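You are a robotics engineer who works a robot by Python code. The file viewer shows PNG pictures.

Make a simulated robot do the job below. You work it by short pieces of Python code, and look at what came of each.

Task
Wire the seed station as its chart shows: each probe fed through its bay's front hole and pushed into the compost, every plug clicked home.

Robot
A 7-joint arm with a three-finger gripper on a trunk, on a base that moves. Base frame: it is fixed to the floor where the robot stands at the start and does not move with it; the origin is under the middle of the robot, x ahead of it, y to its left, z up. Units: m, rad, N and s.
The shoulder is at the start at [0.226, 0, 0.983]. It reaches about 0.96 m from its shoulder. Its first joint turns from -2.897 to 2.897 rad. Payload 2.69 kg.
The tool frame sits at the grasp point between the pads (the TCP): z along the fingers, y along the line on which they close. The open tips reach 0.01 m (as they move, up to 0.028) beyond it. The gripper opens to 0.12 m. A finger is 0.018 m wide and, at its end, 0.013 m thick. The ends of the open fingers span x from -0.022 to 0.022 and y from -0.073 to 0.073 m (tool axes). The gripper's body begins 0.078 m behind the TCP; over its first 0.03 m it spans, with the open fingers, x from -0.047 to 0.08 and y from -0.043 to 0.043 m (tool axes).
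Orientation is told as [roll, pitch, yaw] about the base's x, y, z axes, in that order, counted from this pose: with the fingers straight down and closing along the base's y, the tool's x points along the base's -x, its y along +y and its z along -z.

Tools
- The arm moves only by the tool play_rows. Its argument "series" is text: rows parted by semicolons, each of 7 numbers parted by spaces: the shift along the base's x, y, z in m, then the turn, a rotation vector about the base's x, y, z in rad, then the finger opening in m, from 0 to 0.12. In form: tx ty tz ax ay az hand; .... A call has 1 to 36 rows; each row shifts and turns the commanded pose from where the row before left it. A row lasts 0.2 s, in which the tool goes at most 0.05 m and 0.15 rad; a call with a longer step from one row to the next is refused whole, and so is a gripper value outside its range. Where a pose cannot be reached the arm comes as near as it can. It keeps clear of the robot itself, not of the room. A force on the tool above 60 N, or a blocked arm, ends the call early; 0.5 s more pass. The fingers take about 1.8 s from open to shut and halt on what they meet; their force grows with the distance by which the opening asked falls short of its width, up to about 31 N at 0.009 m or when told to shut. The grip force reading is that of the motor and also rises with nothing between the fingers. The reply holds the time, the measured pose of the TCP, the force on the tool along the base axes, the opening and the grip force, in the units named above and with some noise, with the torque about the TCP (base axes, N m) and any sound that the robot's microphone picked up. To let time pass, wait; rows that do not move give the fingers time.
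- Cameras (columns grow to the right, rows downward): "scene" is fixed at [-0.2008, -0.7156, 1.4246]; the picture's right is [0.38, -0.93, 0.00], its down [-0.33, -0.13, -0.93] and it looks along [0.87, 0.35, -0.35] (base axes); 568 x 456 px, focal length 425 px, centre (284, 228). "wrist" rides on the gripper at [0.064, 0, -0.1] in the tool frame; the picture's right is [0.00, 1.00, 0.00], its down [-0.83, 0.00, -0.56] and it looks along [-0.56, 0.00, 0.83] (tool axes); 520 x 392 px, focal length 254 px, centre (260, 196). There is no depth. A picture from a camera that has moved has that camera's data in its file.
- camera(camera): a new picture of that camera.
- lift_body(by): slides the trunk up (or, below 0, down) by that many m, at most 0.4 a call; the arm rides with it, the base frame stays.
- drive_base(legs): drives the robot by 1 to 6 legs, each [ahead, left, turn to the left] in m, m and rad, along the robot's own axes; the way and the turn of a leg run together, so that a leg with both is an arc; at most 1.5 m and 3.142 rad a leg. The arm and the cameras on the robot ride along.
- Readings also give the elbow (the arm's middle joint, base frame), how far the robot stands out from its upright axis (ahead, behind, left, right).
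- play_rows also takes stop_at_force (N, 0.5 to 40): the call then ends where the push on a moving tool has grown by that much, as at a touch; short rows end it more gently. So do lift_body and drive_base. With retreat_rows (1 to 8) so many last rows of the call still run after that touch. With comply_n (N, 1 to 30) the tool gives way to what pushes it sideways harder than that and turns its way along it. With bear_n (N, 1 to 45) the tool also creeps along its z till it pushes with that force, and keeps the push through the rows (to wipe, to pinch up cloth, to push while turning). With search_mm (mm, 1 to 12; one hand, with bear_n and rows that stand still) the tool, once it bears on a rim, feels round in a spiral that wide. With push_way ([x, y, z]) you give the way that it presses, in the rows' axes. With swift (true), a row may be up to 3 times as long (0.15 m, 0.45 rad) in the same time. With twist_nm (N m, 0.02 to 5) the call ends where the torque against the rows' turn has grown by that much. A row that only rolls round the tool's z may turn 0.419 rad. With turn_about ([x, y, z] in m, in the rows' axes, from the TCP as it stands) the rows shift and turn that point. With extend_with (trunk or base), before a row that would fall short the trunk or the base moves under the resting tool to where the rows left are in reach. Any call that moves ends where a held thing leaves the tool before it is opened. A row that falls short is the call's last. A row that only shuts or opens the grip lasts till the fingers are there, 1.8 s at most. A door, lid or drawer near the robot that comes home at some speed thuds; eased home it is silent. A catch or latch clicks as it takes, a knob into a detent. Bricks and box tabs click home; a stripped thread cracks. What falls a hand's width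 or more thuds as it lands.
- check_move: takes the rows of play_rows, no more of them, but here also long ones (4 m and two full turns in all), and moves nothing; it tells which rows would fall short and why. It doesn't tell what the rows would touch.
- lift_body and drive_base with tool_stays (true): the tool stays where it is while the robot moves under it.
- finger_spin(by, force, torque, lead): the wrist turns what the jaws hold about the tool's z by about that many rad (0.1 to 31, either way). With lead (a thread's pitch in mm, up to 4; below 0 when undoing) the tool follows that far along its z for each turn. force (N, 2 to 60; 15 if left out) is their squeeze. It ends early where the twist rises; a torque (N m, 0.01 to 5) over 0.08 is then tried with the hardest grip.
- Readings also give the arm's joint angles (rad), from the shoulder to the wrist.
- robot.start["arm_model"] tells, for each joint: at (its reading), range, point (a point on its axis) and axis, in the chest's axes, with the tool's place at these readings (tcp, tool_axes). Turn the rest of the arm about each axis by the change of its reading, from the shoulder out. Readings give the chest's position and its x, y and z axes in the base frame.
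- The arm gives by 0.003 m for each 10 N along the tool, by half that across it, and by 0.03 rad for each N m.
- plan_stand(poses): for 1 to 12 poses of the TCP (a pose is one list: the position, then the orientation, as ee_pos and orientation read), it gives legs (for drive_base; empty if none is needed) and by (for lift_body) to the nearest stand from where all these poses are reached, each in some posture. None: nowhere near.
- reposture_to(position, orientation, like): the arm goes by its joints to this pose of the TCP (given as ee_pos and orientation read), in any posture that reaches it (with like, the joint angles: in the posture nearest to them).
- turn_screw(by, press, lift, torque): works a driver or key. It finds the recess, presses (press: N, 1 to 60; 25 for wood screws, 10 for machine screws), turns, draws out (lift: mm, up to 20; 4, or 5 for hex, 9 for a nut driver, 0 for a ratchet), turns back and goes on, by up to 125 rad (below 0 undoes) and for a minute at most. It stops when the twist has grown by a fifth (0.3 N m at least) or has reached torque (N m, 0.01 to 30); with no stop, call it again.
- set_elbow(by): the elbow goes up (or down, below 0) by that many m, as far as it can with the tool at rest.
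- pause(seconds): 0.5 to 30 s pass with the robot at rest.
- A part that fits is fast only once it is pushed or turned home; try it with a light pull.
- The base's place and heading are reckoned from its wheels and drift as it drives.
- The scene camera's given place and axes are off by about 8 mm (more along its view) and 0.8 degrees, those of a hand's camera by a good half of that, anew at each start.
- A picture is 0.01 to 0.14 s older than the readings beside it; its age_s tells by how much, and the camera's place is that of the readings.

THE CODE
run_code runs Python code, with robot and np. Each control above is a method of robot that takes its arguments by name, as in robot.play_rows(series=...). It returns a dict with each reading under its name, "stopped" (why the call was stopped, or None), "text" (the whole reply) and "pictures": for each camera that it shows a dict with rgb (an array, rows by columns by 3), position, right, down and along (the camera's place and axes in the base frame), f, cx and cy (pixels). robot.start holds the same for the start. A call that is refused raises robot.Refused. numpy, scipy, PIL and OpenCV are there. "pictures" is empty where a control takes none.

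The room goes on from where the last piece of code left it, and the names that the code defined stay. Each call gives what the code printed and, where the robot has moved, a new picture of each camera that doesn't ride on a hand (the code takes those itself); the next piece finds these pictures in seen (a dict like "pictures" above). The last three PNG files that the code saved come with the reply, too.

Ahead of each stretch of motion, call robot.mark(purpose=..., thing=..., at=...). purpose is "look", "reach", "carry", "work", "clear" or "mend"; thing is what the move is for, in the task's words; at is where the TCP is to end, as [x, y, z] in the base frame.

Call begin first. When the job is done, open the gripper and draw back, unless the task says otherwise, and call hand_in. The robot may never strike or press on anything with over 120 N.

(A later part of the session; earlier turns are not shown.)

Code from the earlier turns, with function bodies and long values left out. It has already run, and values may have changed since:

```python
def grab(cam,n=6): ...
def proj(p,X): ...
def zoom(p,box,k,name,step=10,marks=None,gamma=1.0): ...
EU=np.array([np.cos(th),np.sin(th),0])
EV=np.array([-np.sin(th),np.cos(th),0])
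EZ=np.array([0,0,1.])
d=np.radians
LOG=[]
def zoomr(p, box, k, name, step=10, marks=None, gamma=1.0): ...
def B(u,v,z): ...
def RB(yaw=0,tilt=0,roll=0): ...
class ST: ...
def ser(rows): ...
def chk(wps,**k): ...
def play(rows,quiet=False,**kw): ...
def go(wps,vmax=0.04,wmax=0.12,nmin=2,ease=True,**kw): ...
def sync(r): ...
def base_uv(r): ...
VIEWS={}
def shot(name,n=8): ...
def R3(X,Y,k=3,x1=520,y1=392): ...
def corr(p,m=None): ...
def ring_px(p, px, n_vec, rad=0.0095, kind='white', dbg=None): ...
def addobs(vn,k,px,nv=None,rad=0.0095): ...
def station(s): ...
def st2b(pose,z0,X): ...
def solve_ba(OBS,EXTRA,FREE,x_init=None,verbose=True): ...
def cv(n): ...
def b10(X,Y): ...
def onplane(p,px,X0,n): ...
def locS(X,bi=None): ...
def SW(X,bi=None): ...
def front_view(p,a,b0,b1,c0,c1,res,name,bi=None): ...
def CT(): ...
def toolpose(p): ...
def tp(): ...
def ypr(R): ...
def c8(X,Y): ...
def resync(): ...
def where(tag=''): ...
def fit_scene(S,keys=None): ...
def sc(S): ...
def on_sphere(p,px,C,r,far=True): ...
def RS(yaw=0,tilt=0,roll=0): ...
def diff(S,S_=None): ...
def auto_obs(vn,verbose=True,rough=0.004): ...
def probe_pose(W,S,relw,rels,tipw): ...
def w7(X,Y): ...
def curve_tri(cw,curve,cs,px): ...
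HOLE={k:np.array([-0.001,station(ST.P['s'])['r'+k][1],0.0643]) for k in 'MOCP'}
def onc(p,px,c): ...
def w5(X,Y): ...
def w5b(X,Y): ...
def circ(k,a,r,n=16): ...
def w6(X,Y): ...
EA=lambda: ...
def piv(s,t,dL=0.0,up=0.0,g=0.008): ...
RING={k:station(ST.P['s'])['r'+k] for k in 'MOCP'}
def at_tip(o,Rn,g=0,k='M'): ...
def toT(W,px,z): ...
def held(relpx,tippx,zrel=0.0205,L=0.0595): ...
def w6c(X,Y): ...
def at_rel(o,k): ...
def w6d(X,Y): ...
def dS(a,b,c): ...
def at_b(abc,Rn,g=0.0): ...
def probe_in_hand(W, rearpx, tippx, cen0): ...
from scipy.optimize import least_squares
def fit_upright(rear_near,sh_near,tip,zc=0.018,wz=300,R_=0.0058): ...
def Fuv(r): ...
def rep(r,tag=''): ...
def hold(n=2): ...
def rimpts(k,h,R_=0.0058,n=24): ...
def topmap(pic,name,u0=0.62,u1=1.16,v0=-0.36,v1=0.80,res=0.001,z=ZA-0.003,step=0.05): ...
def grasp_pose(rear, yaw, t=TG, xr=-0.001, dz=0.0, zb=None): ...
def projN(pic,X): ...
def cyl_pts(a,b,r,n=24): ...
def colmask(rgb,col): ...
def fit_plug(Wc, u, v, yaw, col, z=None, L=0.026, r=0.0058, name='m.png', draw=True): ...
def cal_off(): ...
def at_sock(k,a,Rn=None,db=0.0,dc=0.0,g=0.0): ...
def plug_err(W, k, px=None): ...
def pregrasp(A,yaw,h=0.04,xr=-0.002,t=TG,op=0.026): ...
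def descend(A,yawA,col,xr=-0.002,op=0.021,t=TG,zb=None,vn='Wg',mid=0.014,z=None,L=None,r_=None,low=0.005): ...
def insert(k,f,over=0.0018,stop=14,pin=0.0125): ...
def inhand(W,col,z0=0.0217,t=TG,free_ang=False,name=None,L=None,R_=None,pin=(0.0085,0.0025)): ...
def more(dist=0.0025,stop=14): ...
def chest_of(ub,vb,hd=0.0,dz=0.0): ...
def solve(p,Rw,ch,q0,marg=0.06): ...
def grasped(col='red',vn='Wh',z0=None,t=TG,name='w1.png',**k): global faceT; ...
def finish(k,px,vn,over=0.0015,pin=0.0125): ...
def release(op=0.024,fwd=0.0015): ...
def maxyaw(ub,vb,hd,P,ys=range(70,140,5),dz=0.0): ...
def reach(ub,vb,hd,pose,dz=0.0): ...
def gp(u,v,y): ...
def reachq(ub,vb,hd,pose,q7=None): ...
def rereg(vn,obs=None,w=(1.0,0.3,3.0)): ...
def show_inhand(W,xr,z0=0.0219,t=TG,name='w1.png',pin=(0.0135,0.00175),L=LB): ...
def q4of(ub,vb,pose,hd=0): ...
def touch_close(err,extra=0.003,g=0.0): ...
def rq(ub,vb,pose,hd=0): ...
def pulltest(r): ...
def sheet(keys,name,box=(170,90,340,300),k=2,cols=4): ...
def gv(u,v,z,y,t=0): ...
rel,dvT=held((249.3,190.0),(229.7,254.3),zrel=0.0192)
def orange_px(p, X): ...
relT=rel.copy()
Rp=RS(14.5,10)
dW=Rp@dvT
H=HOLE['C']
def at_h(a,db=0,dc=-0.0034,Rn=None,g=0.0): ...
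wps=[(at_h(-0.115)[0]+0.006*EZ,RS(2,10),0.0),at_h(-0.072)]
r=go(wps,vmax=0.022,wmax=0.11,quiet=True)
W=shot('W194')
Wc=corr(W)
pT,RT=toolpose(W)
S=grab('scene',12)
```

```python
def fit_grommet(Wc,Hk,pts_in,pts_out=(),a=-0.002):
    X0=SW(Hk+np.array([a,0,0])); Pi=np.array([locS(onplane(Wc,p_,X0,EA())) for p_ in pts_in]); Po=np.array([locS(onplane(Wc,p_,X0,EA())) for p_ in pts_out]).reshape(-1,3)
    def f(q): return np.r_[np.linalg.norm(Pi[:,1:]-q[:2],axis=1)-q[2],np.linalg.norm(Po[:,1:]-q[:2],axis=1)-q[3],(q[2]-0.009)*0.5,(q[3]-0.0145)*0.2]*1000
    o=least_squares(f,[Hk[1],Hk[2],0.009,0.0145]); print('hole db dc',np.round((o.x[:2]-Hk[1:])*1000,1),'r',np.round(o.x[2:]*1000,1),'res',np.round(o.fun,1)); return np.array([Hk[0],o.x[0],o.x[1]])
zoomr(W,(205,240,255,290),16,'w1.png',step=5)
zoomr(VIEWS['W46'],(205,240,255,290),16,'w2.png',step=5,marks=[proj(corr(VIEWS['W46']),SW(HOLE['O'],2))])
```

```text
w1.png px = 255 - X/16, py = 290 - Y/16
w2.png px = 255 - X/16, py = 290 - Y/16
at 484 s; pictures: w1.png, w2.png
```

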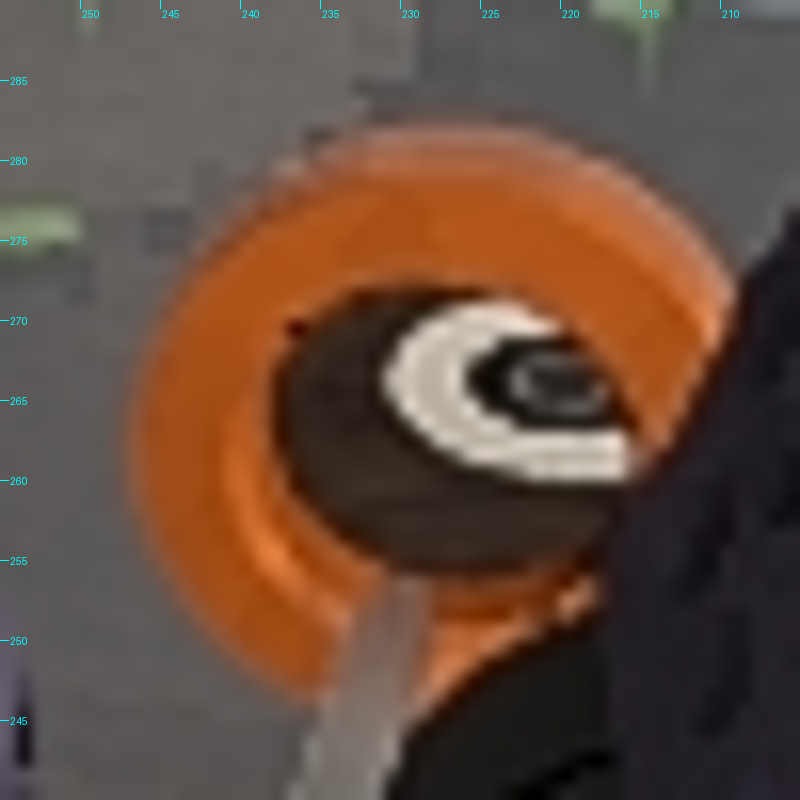

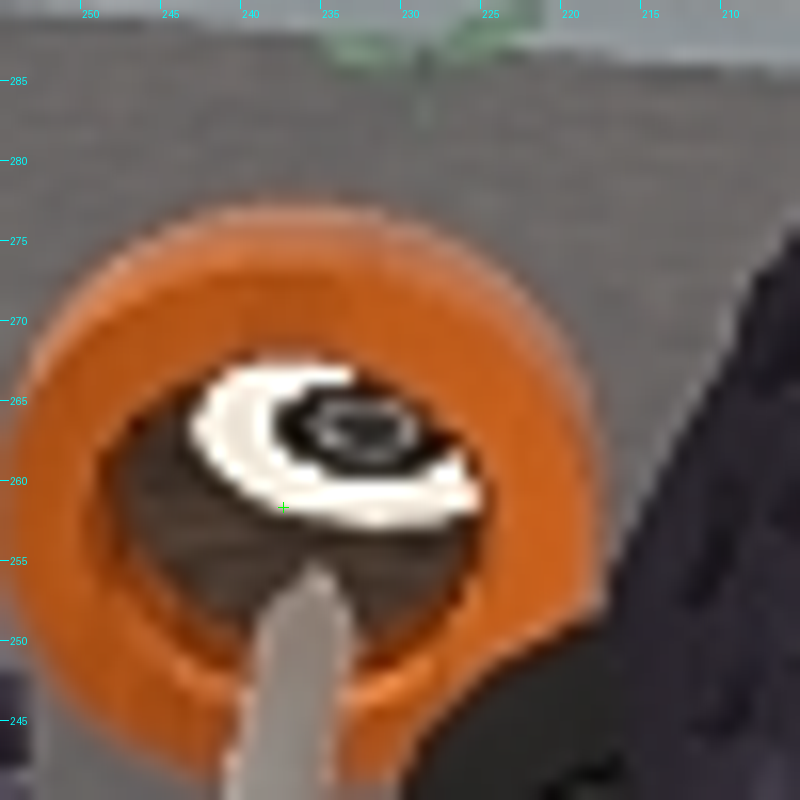

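```python
robot.mark(purpose='work',thing='probe, fed through the CELERY bay\'s front hole',at=[float(x) for x in ST.p+dS(0.066,0,0)])
r=go([(ST.p+dS(0.030,0.0006,-0.0008),ST.R,0.0),(ST.p+dS(0.0675,0.0006,-0.0003),ST.R,0.0)],vmax=0.005,stop_at_force=3,quiet=True); rep(r,'feed')
W=shot('W195'); Wc=corr(W); pT,RT=toolpose(W)
zoomr(W,(200,150,290,270),8,'w1.png',step=5,marks=[proj(Wc,SW(H)),proj(Wc,pT+RT@(relT+0.0595*dvT))])
S=grab('scene',12); zoom(S,(205,175,265,225),16,'s.png',step=5,marks=[proj(sc(S),SW(H))])
print('boot',(locS(pT+RT@relT)-H)*1000,'tip',(locS(pT+RT@(relT+0.0595*dvT))-H)*1000, 'TCP',locS(pT)*1000)
S2=sc(S); topmap(S2,'t.png',u0=0.66,u1=1.18,v0=0.0,v1=0.85,res=0.0009)
```

```text
feed t 487.4 uvz [1.1067 0.5732 0.9106] Fuvz [ 0.43 -0.25 -0.6 ] M [0.02, 0.0, -0.01] w 0.0011 cmd-err [0. 0. 0.] ['stopped in row 16: the force on the tool chan']
w1.png px = 290 - X/8, py = 270 - Y/8
boot [-6.9189 -0.9386 -2.5861] tip [52.3663 -1.0994  2.4622] TCP [-25.6548 227.692   78.1037]
t.png u = 1.180 - Y*0.0009, v = 0.850 - X*0.0009
at 487 s; pictures: scene, w1.png, s.png, t.png
```

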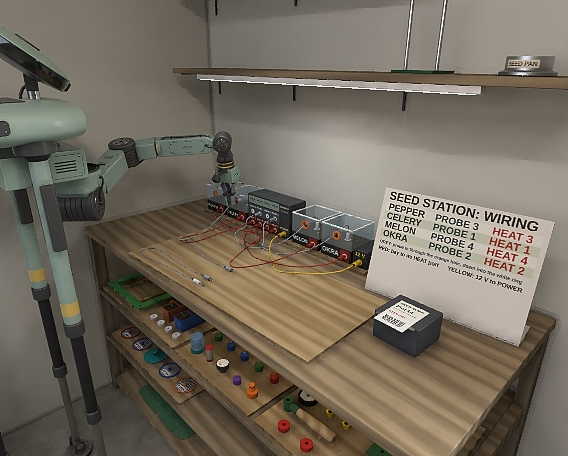

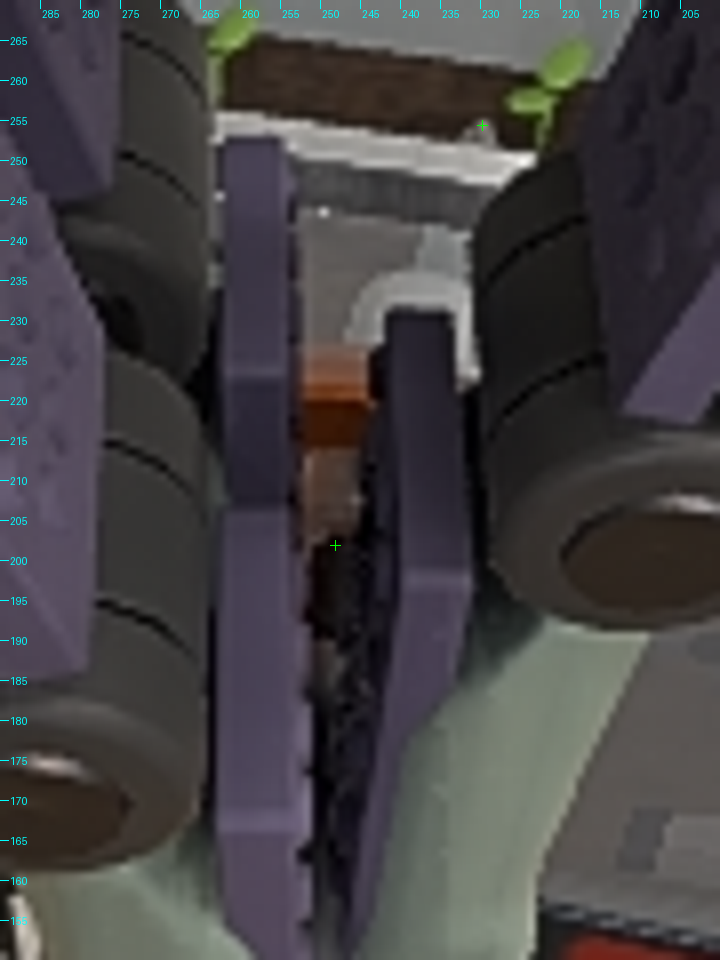

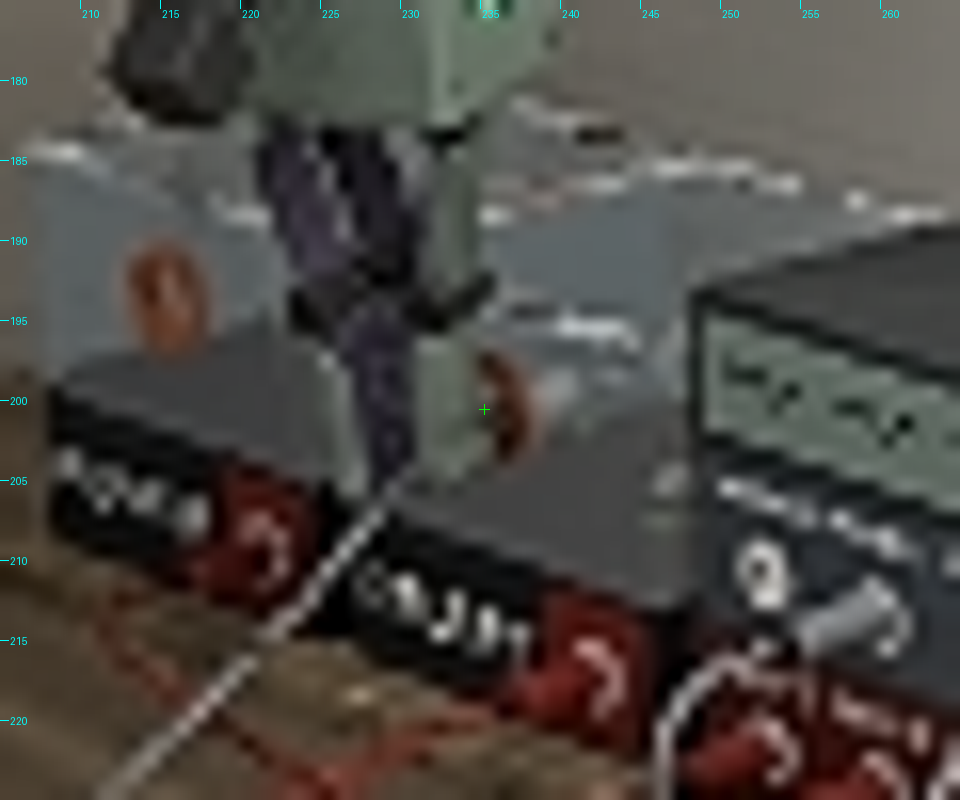

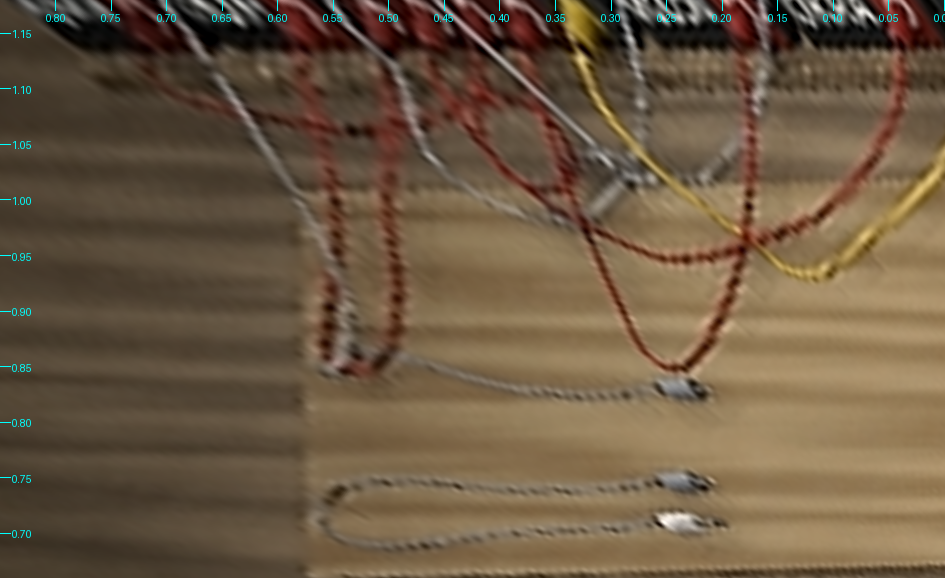

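```python
robot.mark(purpose='clear',thing='probe resting in the CELERY hole',at=[float(x) for x in ST.p+0.05*EZ])
r=go([(ST.p+dS(-0.0005,0,-0.0025),ST.R,0.0045),(ST.p+dS(-0.0005,0,-0.003),ST.R,0.0085)],nmin=4,quiet=True); rep(r,'ease')
W=shot('W196'); Wc=corr(W); pT,RT=toolpose(W)
zoomr(W,(200,130,300,280),6,'w1.png',step=5,marks=[proj(Wc,SW(H))])
zoomr(VIEWS['W48'],(200,130,300,280),6,'w2.png',step=5)
S=grab('scene',12); zoom(S,(205,175,265,225),16,'s.png',step=5,marks=[proj(sc(S),SW(H))])
```

```text
ease t 488.3 uvz [1.1058 0.5726 0.9072] Fuvz [-0.54  0.75 -0.7 ] M [-0.03, -0.03, -0.01] w 0.0071 cmd-err [-0.4 -0.6 -0.4] []
w1.png px = 300 - X/6, py = 280 - Y/6
w2.png px = 300 - X/6, py = 280 - Y/6
at 488 s; pictures: scene, w1.png, w2.png, s.png
```

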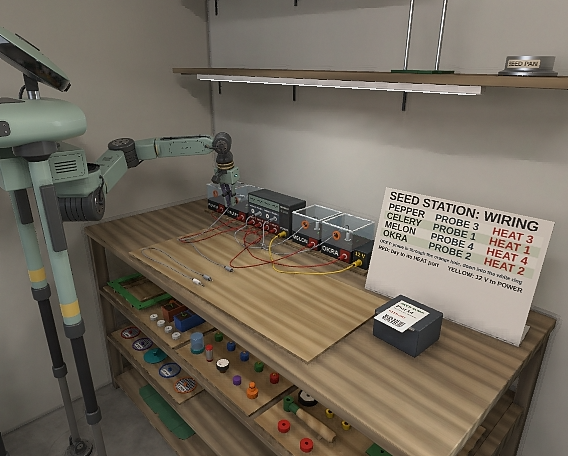

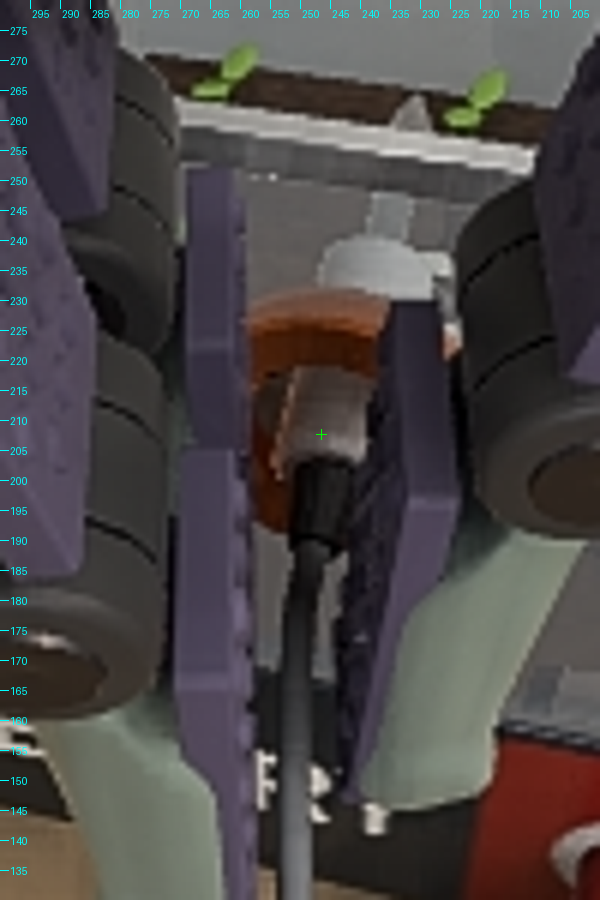

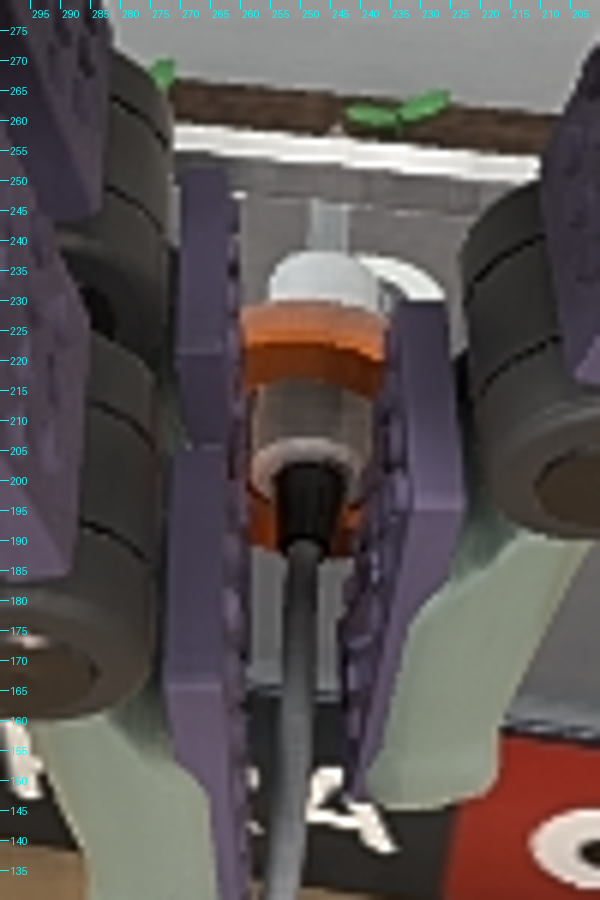

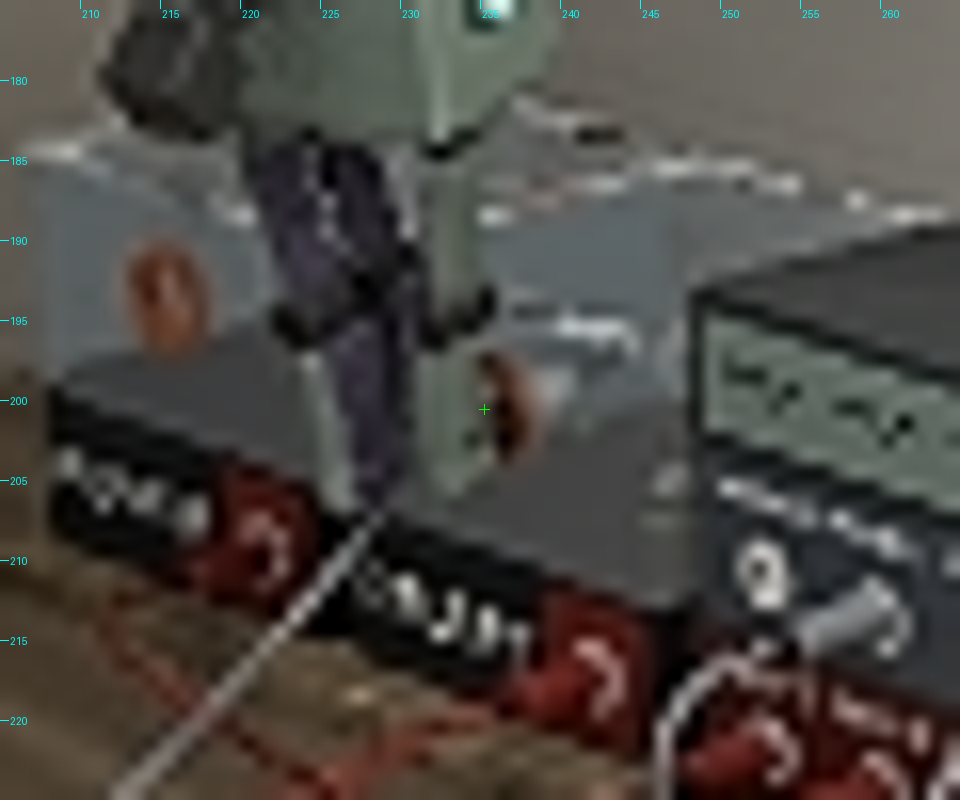

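```python
bC=H[1]-0.001
def atS(a,b,c,yaw=0,t=0,g=0.0): return (SW([a,b,c]),RS(yaw,t),g)
robot.mark(purpose='reach',thing='needle of the probe inside the CELERY bay',at=[float(x) for x in SW([0.04,bC,0.085])])
wps=[(ST.p+dS(-0.003,0,0.002),ST.R,0.018),(ST.p+dS(-0.006,0,0.03),ST.R,0.026),atS(-0.022,bC-0.003,0.132,10,10,0.028),atS(0.032,bC,0.130,0,10,0.026)]
print(chk(wps)['text'])
r=go(wps,vmax=0.022,quiet=True); rep(r,'over')
W=shot('W197'); Wc=corr(W); pT,RT=toolpose(W)
zoomr(W,(190,40,320,200),6,'w1.png',step=10,marks=[proj(Wc,SW(H)),proj(Wc,SW(RING['C']))])
S=grab('scene',12); zoom(S,(215,175,265,220),18,'s.png',step=5,marks=[proj(sc(S),SW(H))])
```

```text
every row is in reach
every row is in reach
over t 490.5 uvz [1.1652 0.5773 0.9626] Fuvz [-0.22  0.78  0.1 ] M [-0.01, -0.02, 0.01] w 0.0269 cmd-err [-0.1  1.8  0.3] []
w1.png px = 320 - X/6, py = 200 - Y/6
at 491 s; pictures: scene, w1.png, s.png
```

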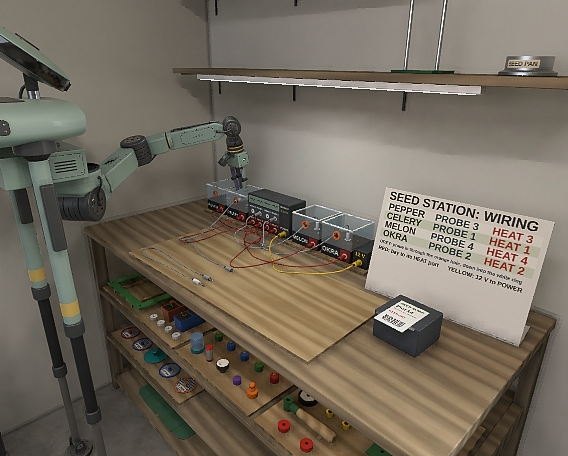

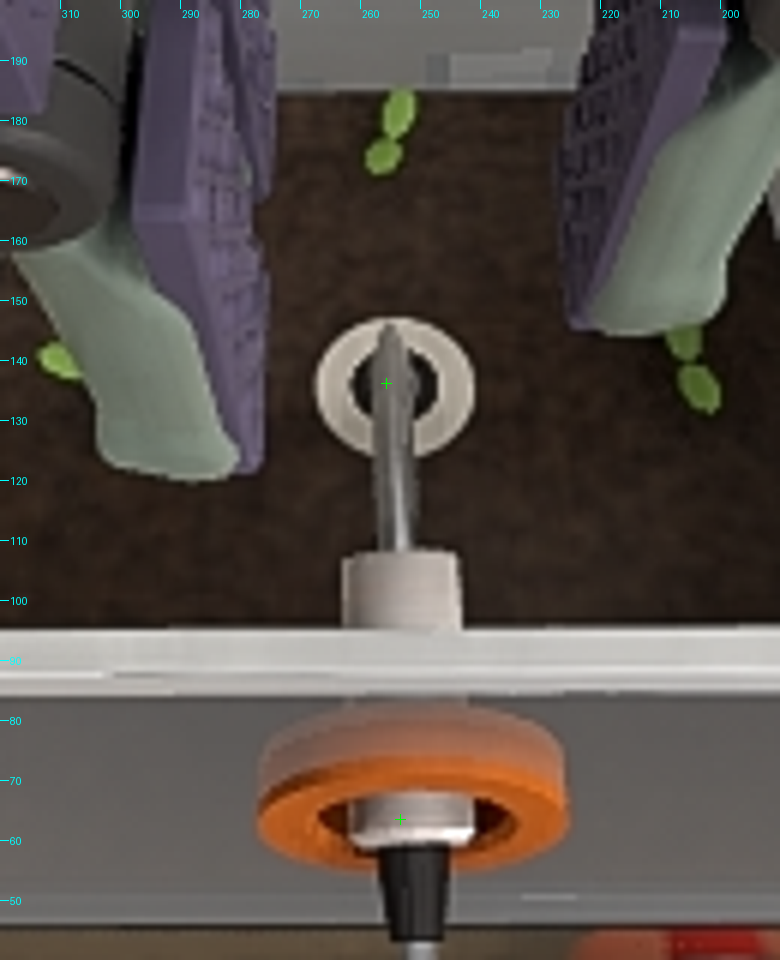

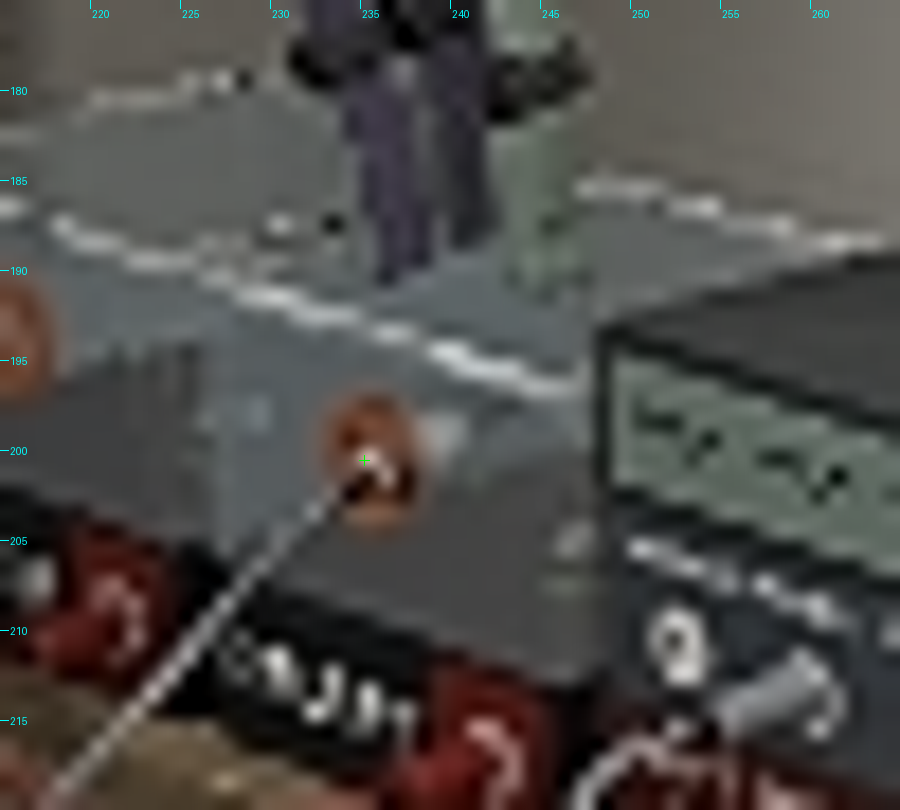

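```python
def fit_probe(Wc,obs,x0,prior):
    # obs: list of (distance from the boot end, offset toward the camera's side (up), px); x0: boot a,b,c (mm), yaw, slope(deg)
    def geo(q):
        be=SW(np.array(q[:3])/1000); e=np.cos(d(q[4]))*(np.cos(d(q[3]))*EA()+np.sin(d(q[3]))*np.cross(EZ,EA()))+np.sin(d(q[4]))*EZ
        up=EZ-(EZ@e)*e; up/=np.linalg.norm(up); return be,e,up
    def f(q):
        be,e,up=geo(q)
        return np.r_[np.concatenate([proj(Wc,be+s*e+o*up)-np.array(px) for s,o,px in obs]),prior(be,e)]
    o=least_squares(f,x0); be,e,up=geo(o.x)
    print('boot',np.round(o.x[:3],1),'yaw %.1f slope %.1f'%tuple(o.x[3:]),'res',np.round(o.fun,1),'tip',np.round(locS(be+0.06*e)*1000,1)); return be,e
print('ring',(onc(Wc,(254.2,135.3),RING['C'][2])-RING['C'])*1000)
Hm=onplane(Wc,(251.0,63.0),SW(H+np.array([-0.0015,0,0])),EA()); print('hole',(locS(Hm)-H)*1000)
def pr(be,e):
    s=-(locS(be)[0]-0.001)/(e@EA()); return [(locS(be+s*e)[2]-(H[2]-0.0025))*1000]
be,e=fit_probe(Wc,[(0,0.0015,(250.0,43.2)),(0.009,0.0058,(251.4,62.0)),(0.035,0.0058,(253.0,108.3)),(0.0595,0,(255.0,146.0))],[-12,231,60,0,10],pr)
S_=sc(S); zoom(S,(225,185,255,210),28,'s.png',step=5,marks=[proj(S_,be+s*e) for s in (0,0.009,0.035,0.06)]+[proj(S_,SW(H))])
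```

```text
ring [-0.7123 -1.1469 -0.    ]
hole [-1.5    -1.1151  4.3487]
boot [-10.  231.   58.7] yaw 1.7 slope 13.8 res [ 0.4 -0.7 -0.5 -0.5  0.1  1.7  0.  -0.3 -0.4] tip [ 48.3 232.7  73. ]
at 491 s; pictures: s.png
```

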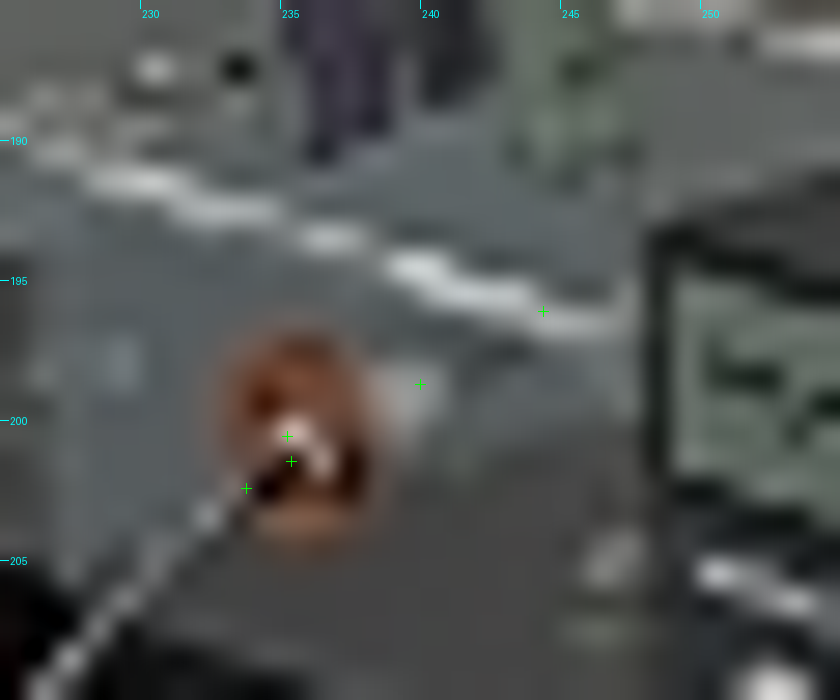

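```python
HOLE['C']=np.array([-0.001,0.2314,0.0643]); RING['C']=np.array([0.0656,0.2314,0.0303]); H=HOLE['C']
Rn=RS(1.7,12); pg=be+0.035*e-Rn@np.array([0.0255,0,0.0175]); print(locS(pg)*1000)
off=tp()[0]-ST.p; off[2]=0
r=go([(pg+0.02*EZ-0.5*off,Rn,0.019),(pg-0.5*off,Rn,0.016)],vmax=0.012,quiet=True); rep(r,'down')
W=shot('W198'); Wc=corr(W); pT,RT=toolpose(W)
zoomr(W,(205,40,300,190),6,'w1.png',step=10,marks=[proj(Wc,be+s*e) for s in (0.035,0.0595)])
zoomr(VIEWS['W51'],(205,40,300,190),6,'w2.png',step=10)
S=grab('scene',12); zoom(S,(215,175,265,220),18,'s.png',step=5)
```

```text
[ 45.2906 232.6636  89.4469]
down t 492.1 uvz [1.1786 0.5771 0.9212] Fuvz [-0.01  0.54  0.  ] M [0.0, 0.0, -0.01] w 0.017 cmd-err [ 0.1  0.  -0.5] []
w1.png px = 300 - X/6, py = 190 - Y/6
w2.png px = 300 - X/6, py = 190 - Y/6
at 492 s; pictures: scene, w1.png, w2.png, s.png
```

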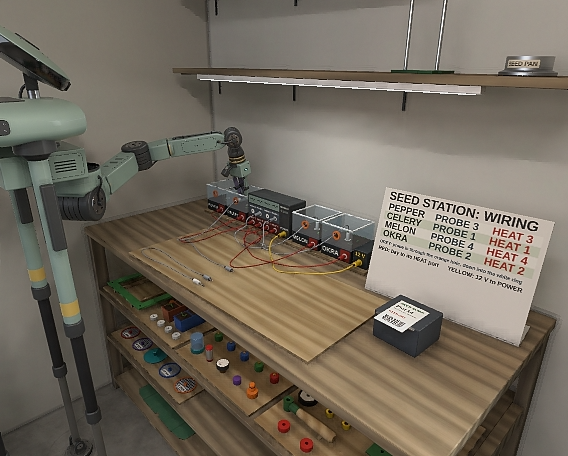

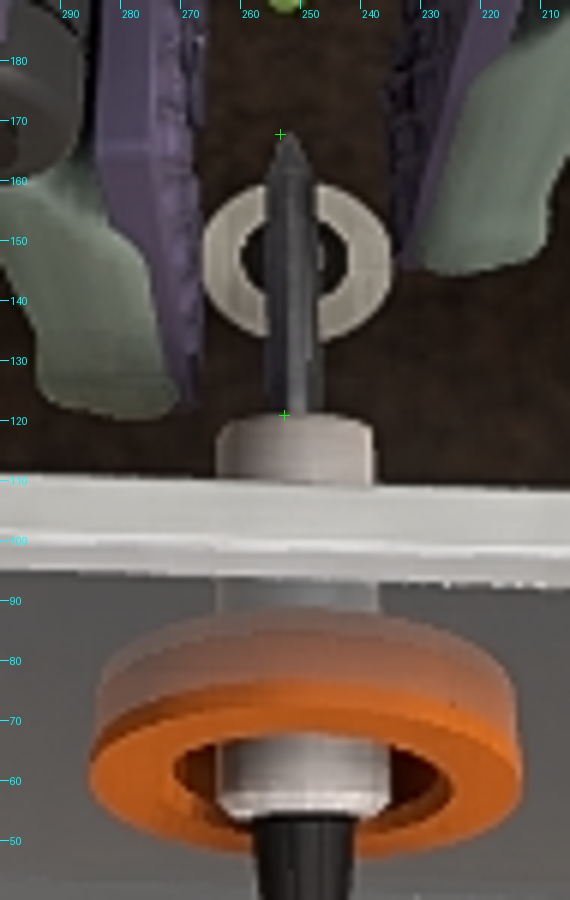

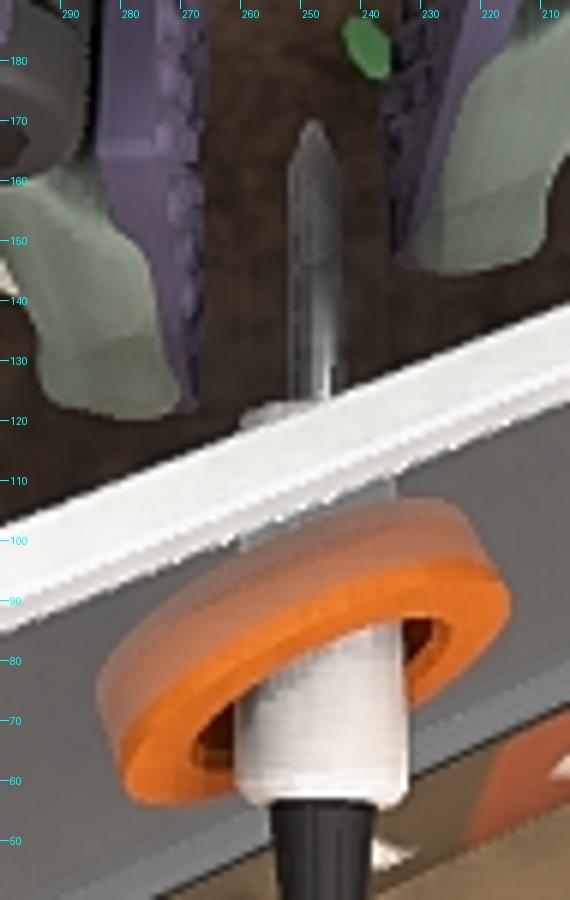

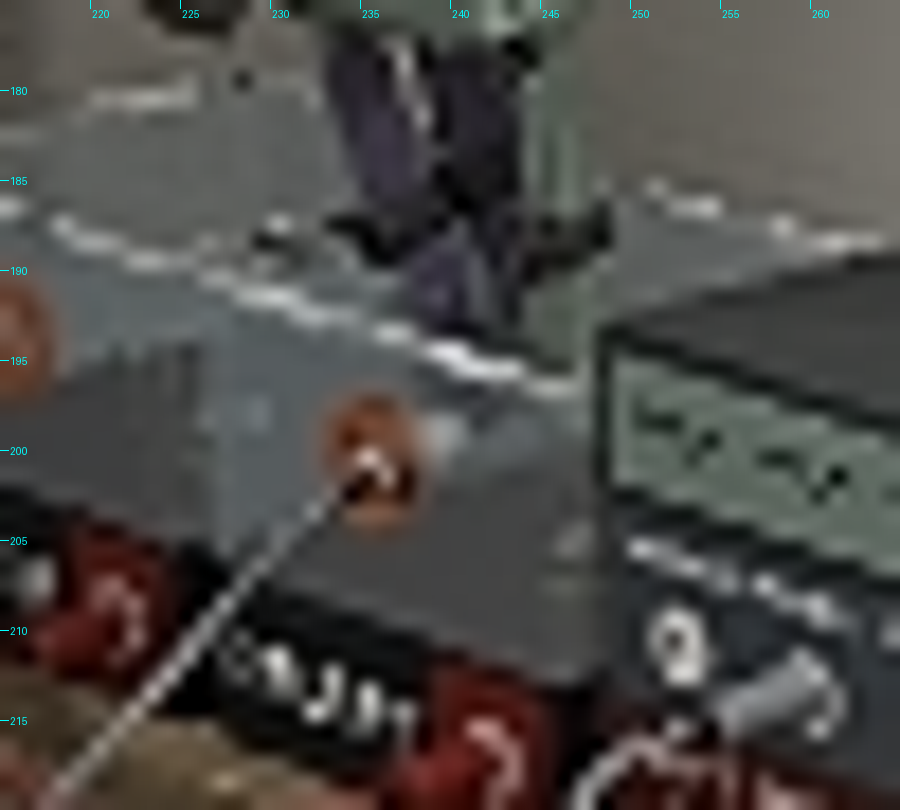

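```python
r=play([[0,0,0,0,0,0,0.0]],quiet=True); rep(r,'close')
W=shot('W199'); pT,RT=toolpose(W); bT=RT.T@(be-pT); bT[1]=0; print(bT)
def at_boot(a,db,c,yaw,t,g=0.0):
    Rn=RS(yaw,t); return (SW([a,H[1]+db,c])-Rn@bT,Rn,g)
if r['grip_width']>0.003:
    robot.mark(purpose='work',thing='probe, drawn into the CELERY bay',at=[float(x) for x in at_boot(0.035,0,0.042,0,1)[0]])
    wps=[at_boot(-0.002,0,0.0625,1,9),at_boot(0.008,0,0.067,0,3),at_boot(0.027,0,0.067,0,0)]
    print(chk(wps+[at_boot(0.035,0,0.042,0,1)])['text'])
    r=go(wps,vmax=0.005,wmax=0.05,stop_at_force=6,quiet=True); rep(r,'draw'); print(r['joint angles'])
    W=shot('W200'); Wc=corr(W)
    zoomr(W,(195,0,305,190),5,'w1.png',step=10)
    S=grab('scene',12); zoom(S,(215,175,265,220),18,'s.png',step=5)
```

```text
close t 493.1 uvz [1.1786 0.5771 0.9211] Fuvz [-0.02 -0.26  0.17] M [-0.01, -0.01, -0.01] w 0.0044 cmd-err [ 0.1  0.  -0.6] []
[0.0599 0.     0.0183]
every row is in reach
every row is in reach
draw t 495.8 uvz [1.2197 0.576  0.9173] Fuvz [ 0.25 -0.33 -0.6 ] M [-0.02, 0.0, -0.02] w 0.0044 cmd-err [-0.5  0.2 -0.3] []
[-0.361, 1.738, 1.531, 0.6, -1.634, -1.724, -0.25]
w1.png px = 305 - X/5, py = 190 - Y/5
at 496 s; pictures: scene, w1.png, s.png
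```

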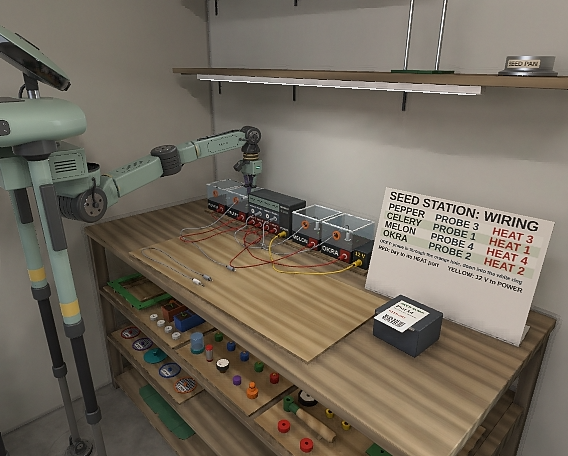

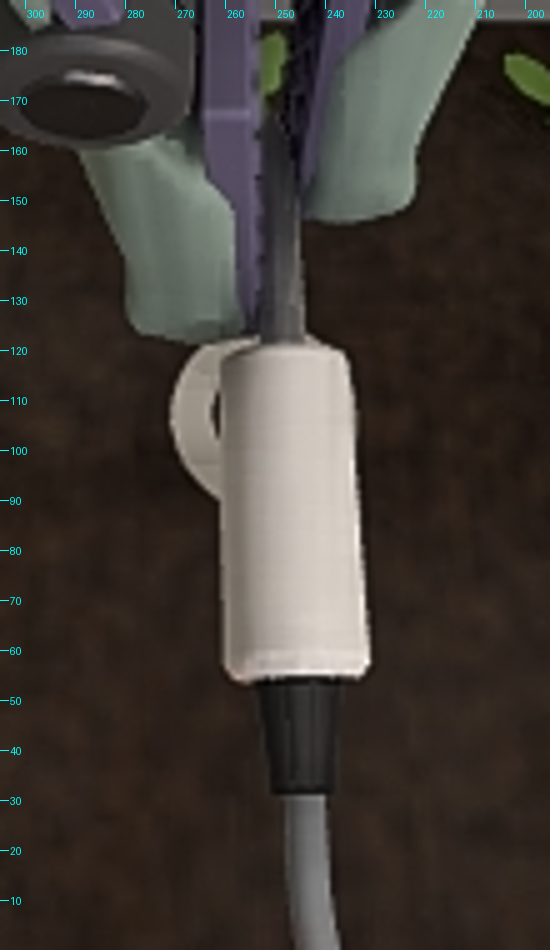

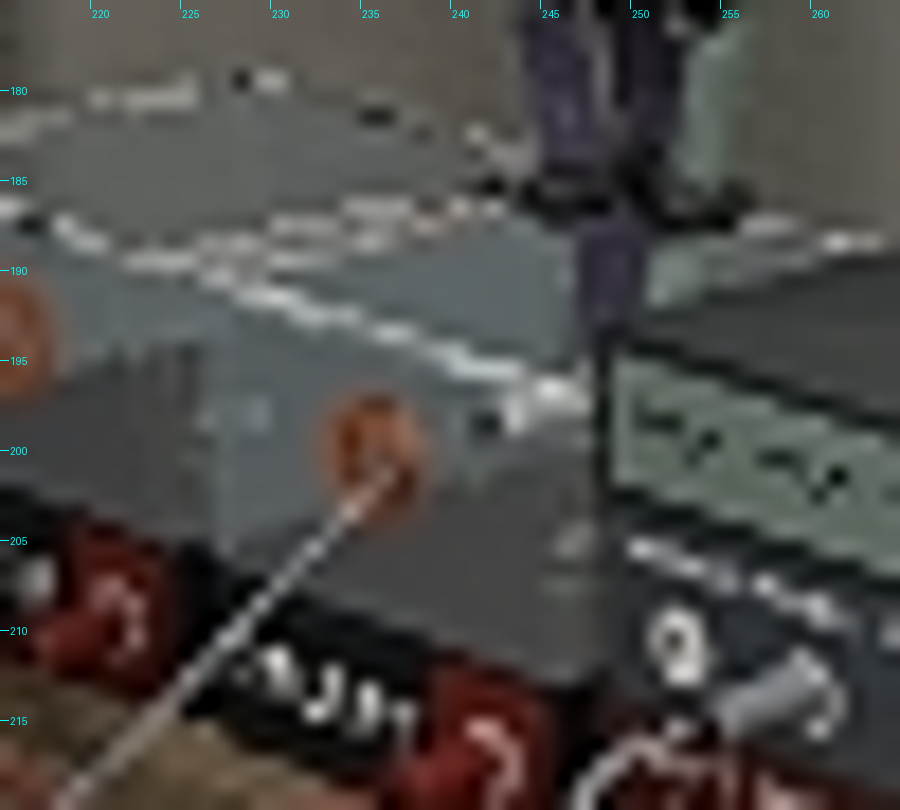

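```python
wps=[at_boot(0.0345,-0.002,0.060,0,2),at_boot(0.0345,-0.003,0.0415,0,2)]
r=go(wps,vmax=0.005,wmax=0.05,stop_at_force=6,quiet=True); rep(r,'lay'); print(r['joint angles'],locS(np.array(r['ee_pos']))*1000)
W=shot('W201')
r=go([(ST.p+dS(-0.001,0,-0.001),ST.R,0.012),(ST.p+dS(-0.006,0,-0.002),RS(0,0),0.026)],nmin=4,quiet=True); rep(r,'open'); print(locS(np.array(r['ee_pos']))*1000)
W=shot('W202'); Wc=corr(W)
zoomr(W,(195,0,305,190),5,'w1.png',step=10)
zoomr(VIEWS['W55'],(195,0,305,190),5,'w2.png',step=10)
S=grab('scene',12); zoom(S,(215,175,265,220),18,'s.png',step=5)
```

```text
lay t 497.8 uvz [1.2261 0.5734 0.8948] Fuvz [-0.62  0.17  0.1 ] M [0.02, 0.0, 0.02] w 0.0044 cmd-err [-1.   0.6  0.6] []
[-0.379, 1.702, 1.525, 0.649, -1.606, -1.669, -0.274] [ 92.8149 228.9953  62.5207]
open t 499.4 uvz [1.2216 0.5724 0.8914] Fuvz [-0.08  0.95  0.7 ] M [0.01, 0.0, 0.0] w 0.0261 cmd-err [ 0.5 -0.3 -0.8] []
[ 88.3149 228.0952  59.1207]
w1.png px = 305 - X/5, py = 190 - Y/5
w2.png px = 305 - X/5, py = 190 - Y/5
at 500 s; pictures: scene, w1.png, w2.png, s.png
```

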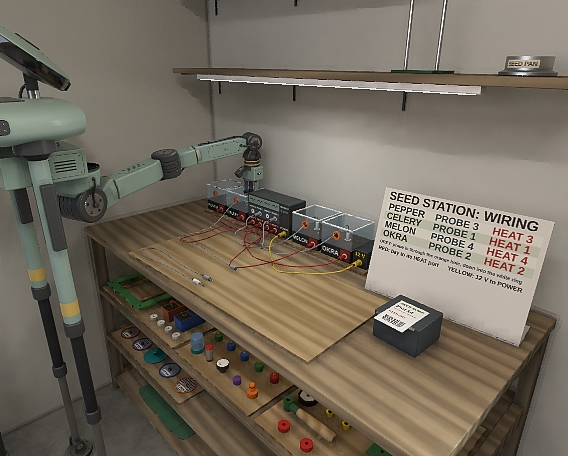

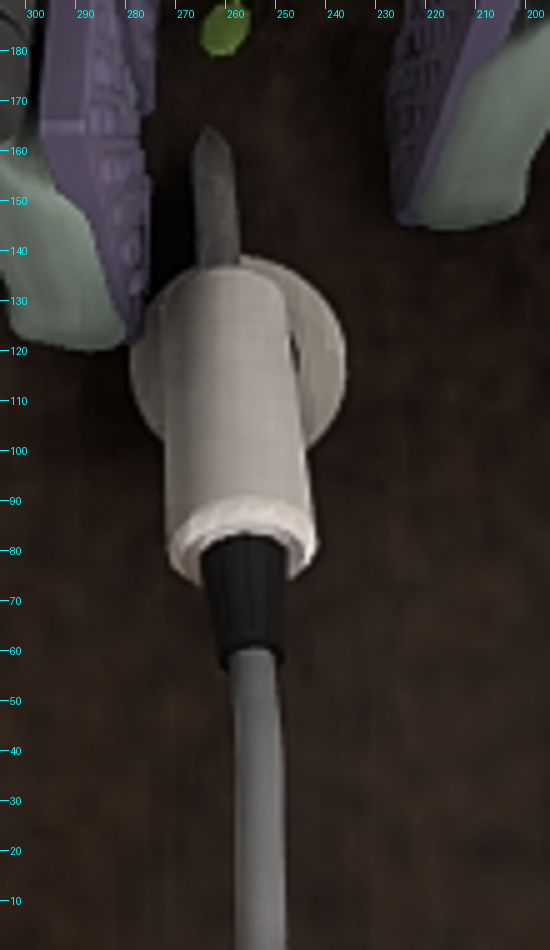

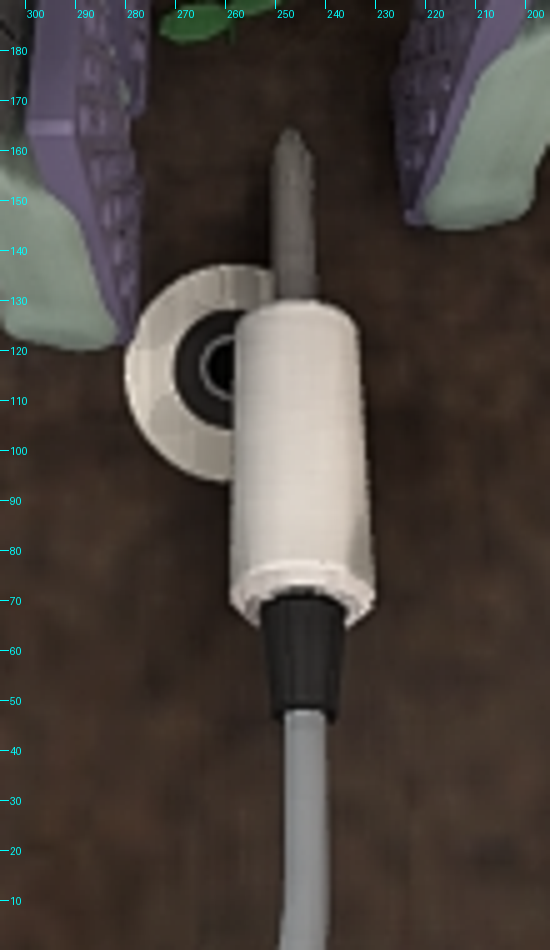

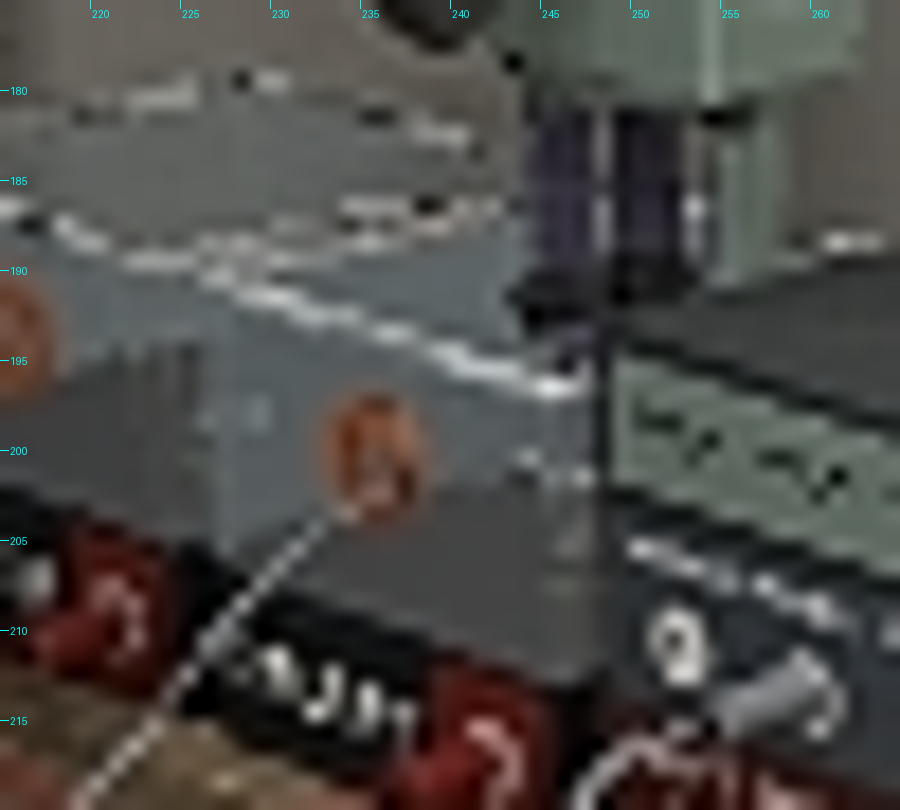

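```python
def pr2(be,e): return [(locS(be+0.0595*e)[2]-0.0312)*1000]
be,e=fit_probe(Wc,[(0,0.0015,(254.6,60.3)),(0.009,0.0058,(256.8,90.5)),(0.035,0.0058,(260.3,137.0)),(0.0595,0,(263.2,165.0))],[34,231,50,3,-20],pr2)
print('centre',locS(be+0.022*e)*1000)
Wo=corr(VIEWS['W55']); b_=ST.base; ST.base=2
beo,eo=fit_probe(Wo,[(0,0.0015,(244.0,48.3)),(0.009,0.0058,(244.8,77.5)),(0.035,0.0058,(245.7,130.0)),(0.0595,0,(247.0,164.7))],[34,-294,45,0,-14],pr2); print('OKRA centre',locS(beo+0.022*eo)*1000)
pT_,RT_=toolpose(VIEWS['W57']); print('OKRA centre in tool at grip',RT_.T@(beo+0.022*eo-pT_))
ST.base=b_
```

```text
boot [ 37.3 229.9  52.2] yaw 3.8 slope -21.0 res [ 0.   0.2 -0.2 -1.2  0.4  2.  -0.2 -0.8 -0.3] tip [ 93.2 233.6  30.7]
centre [ 57.7875 231.2522  44.3196]
boot [  33.3 -295.2   42.5] yaw -1.3 slope -11.3 res [ 0.3  0.3 -0.4 -1.3  0.1  1.8  0.  -0.6 -0.4] tip [  92.2 -296.6   30.7]
OKRA centre [  54.9057 -295.7053   38.1929]
OKRA centre in tool at grip [-0.     -0.0003  0.0215]
at 500 s; pictures: none, as the robot has not moved
```

```python
cen=be+0.022*e; Rn=RS(2.5,0)
pg=cen-Rn@np.array([0.0005,0,0.0152]); print(locS(pg)*1000)
robot.mark(purpose='reach',thing='body of the probe inside the CELERY bay',at=[float(x) for x in pg])
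r=go([(ST.p+dS(-0.006,0.0035,0.001),RS(1,0),0.026),(pg+dS(0.008,0.0005,0),Rn,0.024),(pg,Rn,0.020)],vmax=0.008,quiet=True); rep(r,'back')
W=shot('W203'); Wc=corr(W); pT,RT=toolpose(W); print('centre in tool',RT.T@(cen-pT))
zoomr(W,(205,90,300,230),6,'w1.png',step=10,marks=[proj(Wc,be+s*e) for s in (0,0.0595)])
zoomr(VIEWS['W56'],(205,90,300,230),6,'w2.png',step=10)
```

```text
[ 58.287  231.274   59.5196]
back t 501.4 uvz [1.1914 0.5761 0.8924] Fuvz [-0.04  0.09 -0.5 ] M [0.01, 0.01, 0.0] w 0.0205 cmd-err [-0.2  0.7  0.6] []
centre in tool [0.0003 0.0016 0.0153]
w1.png px = 300 - X/6, py = 230 - Y/6
w2.png px = 300 - X/6, py = 230 - Y/6
at 501 s; pictures: scene, w1.png, w2.png
```

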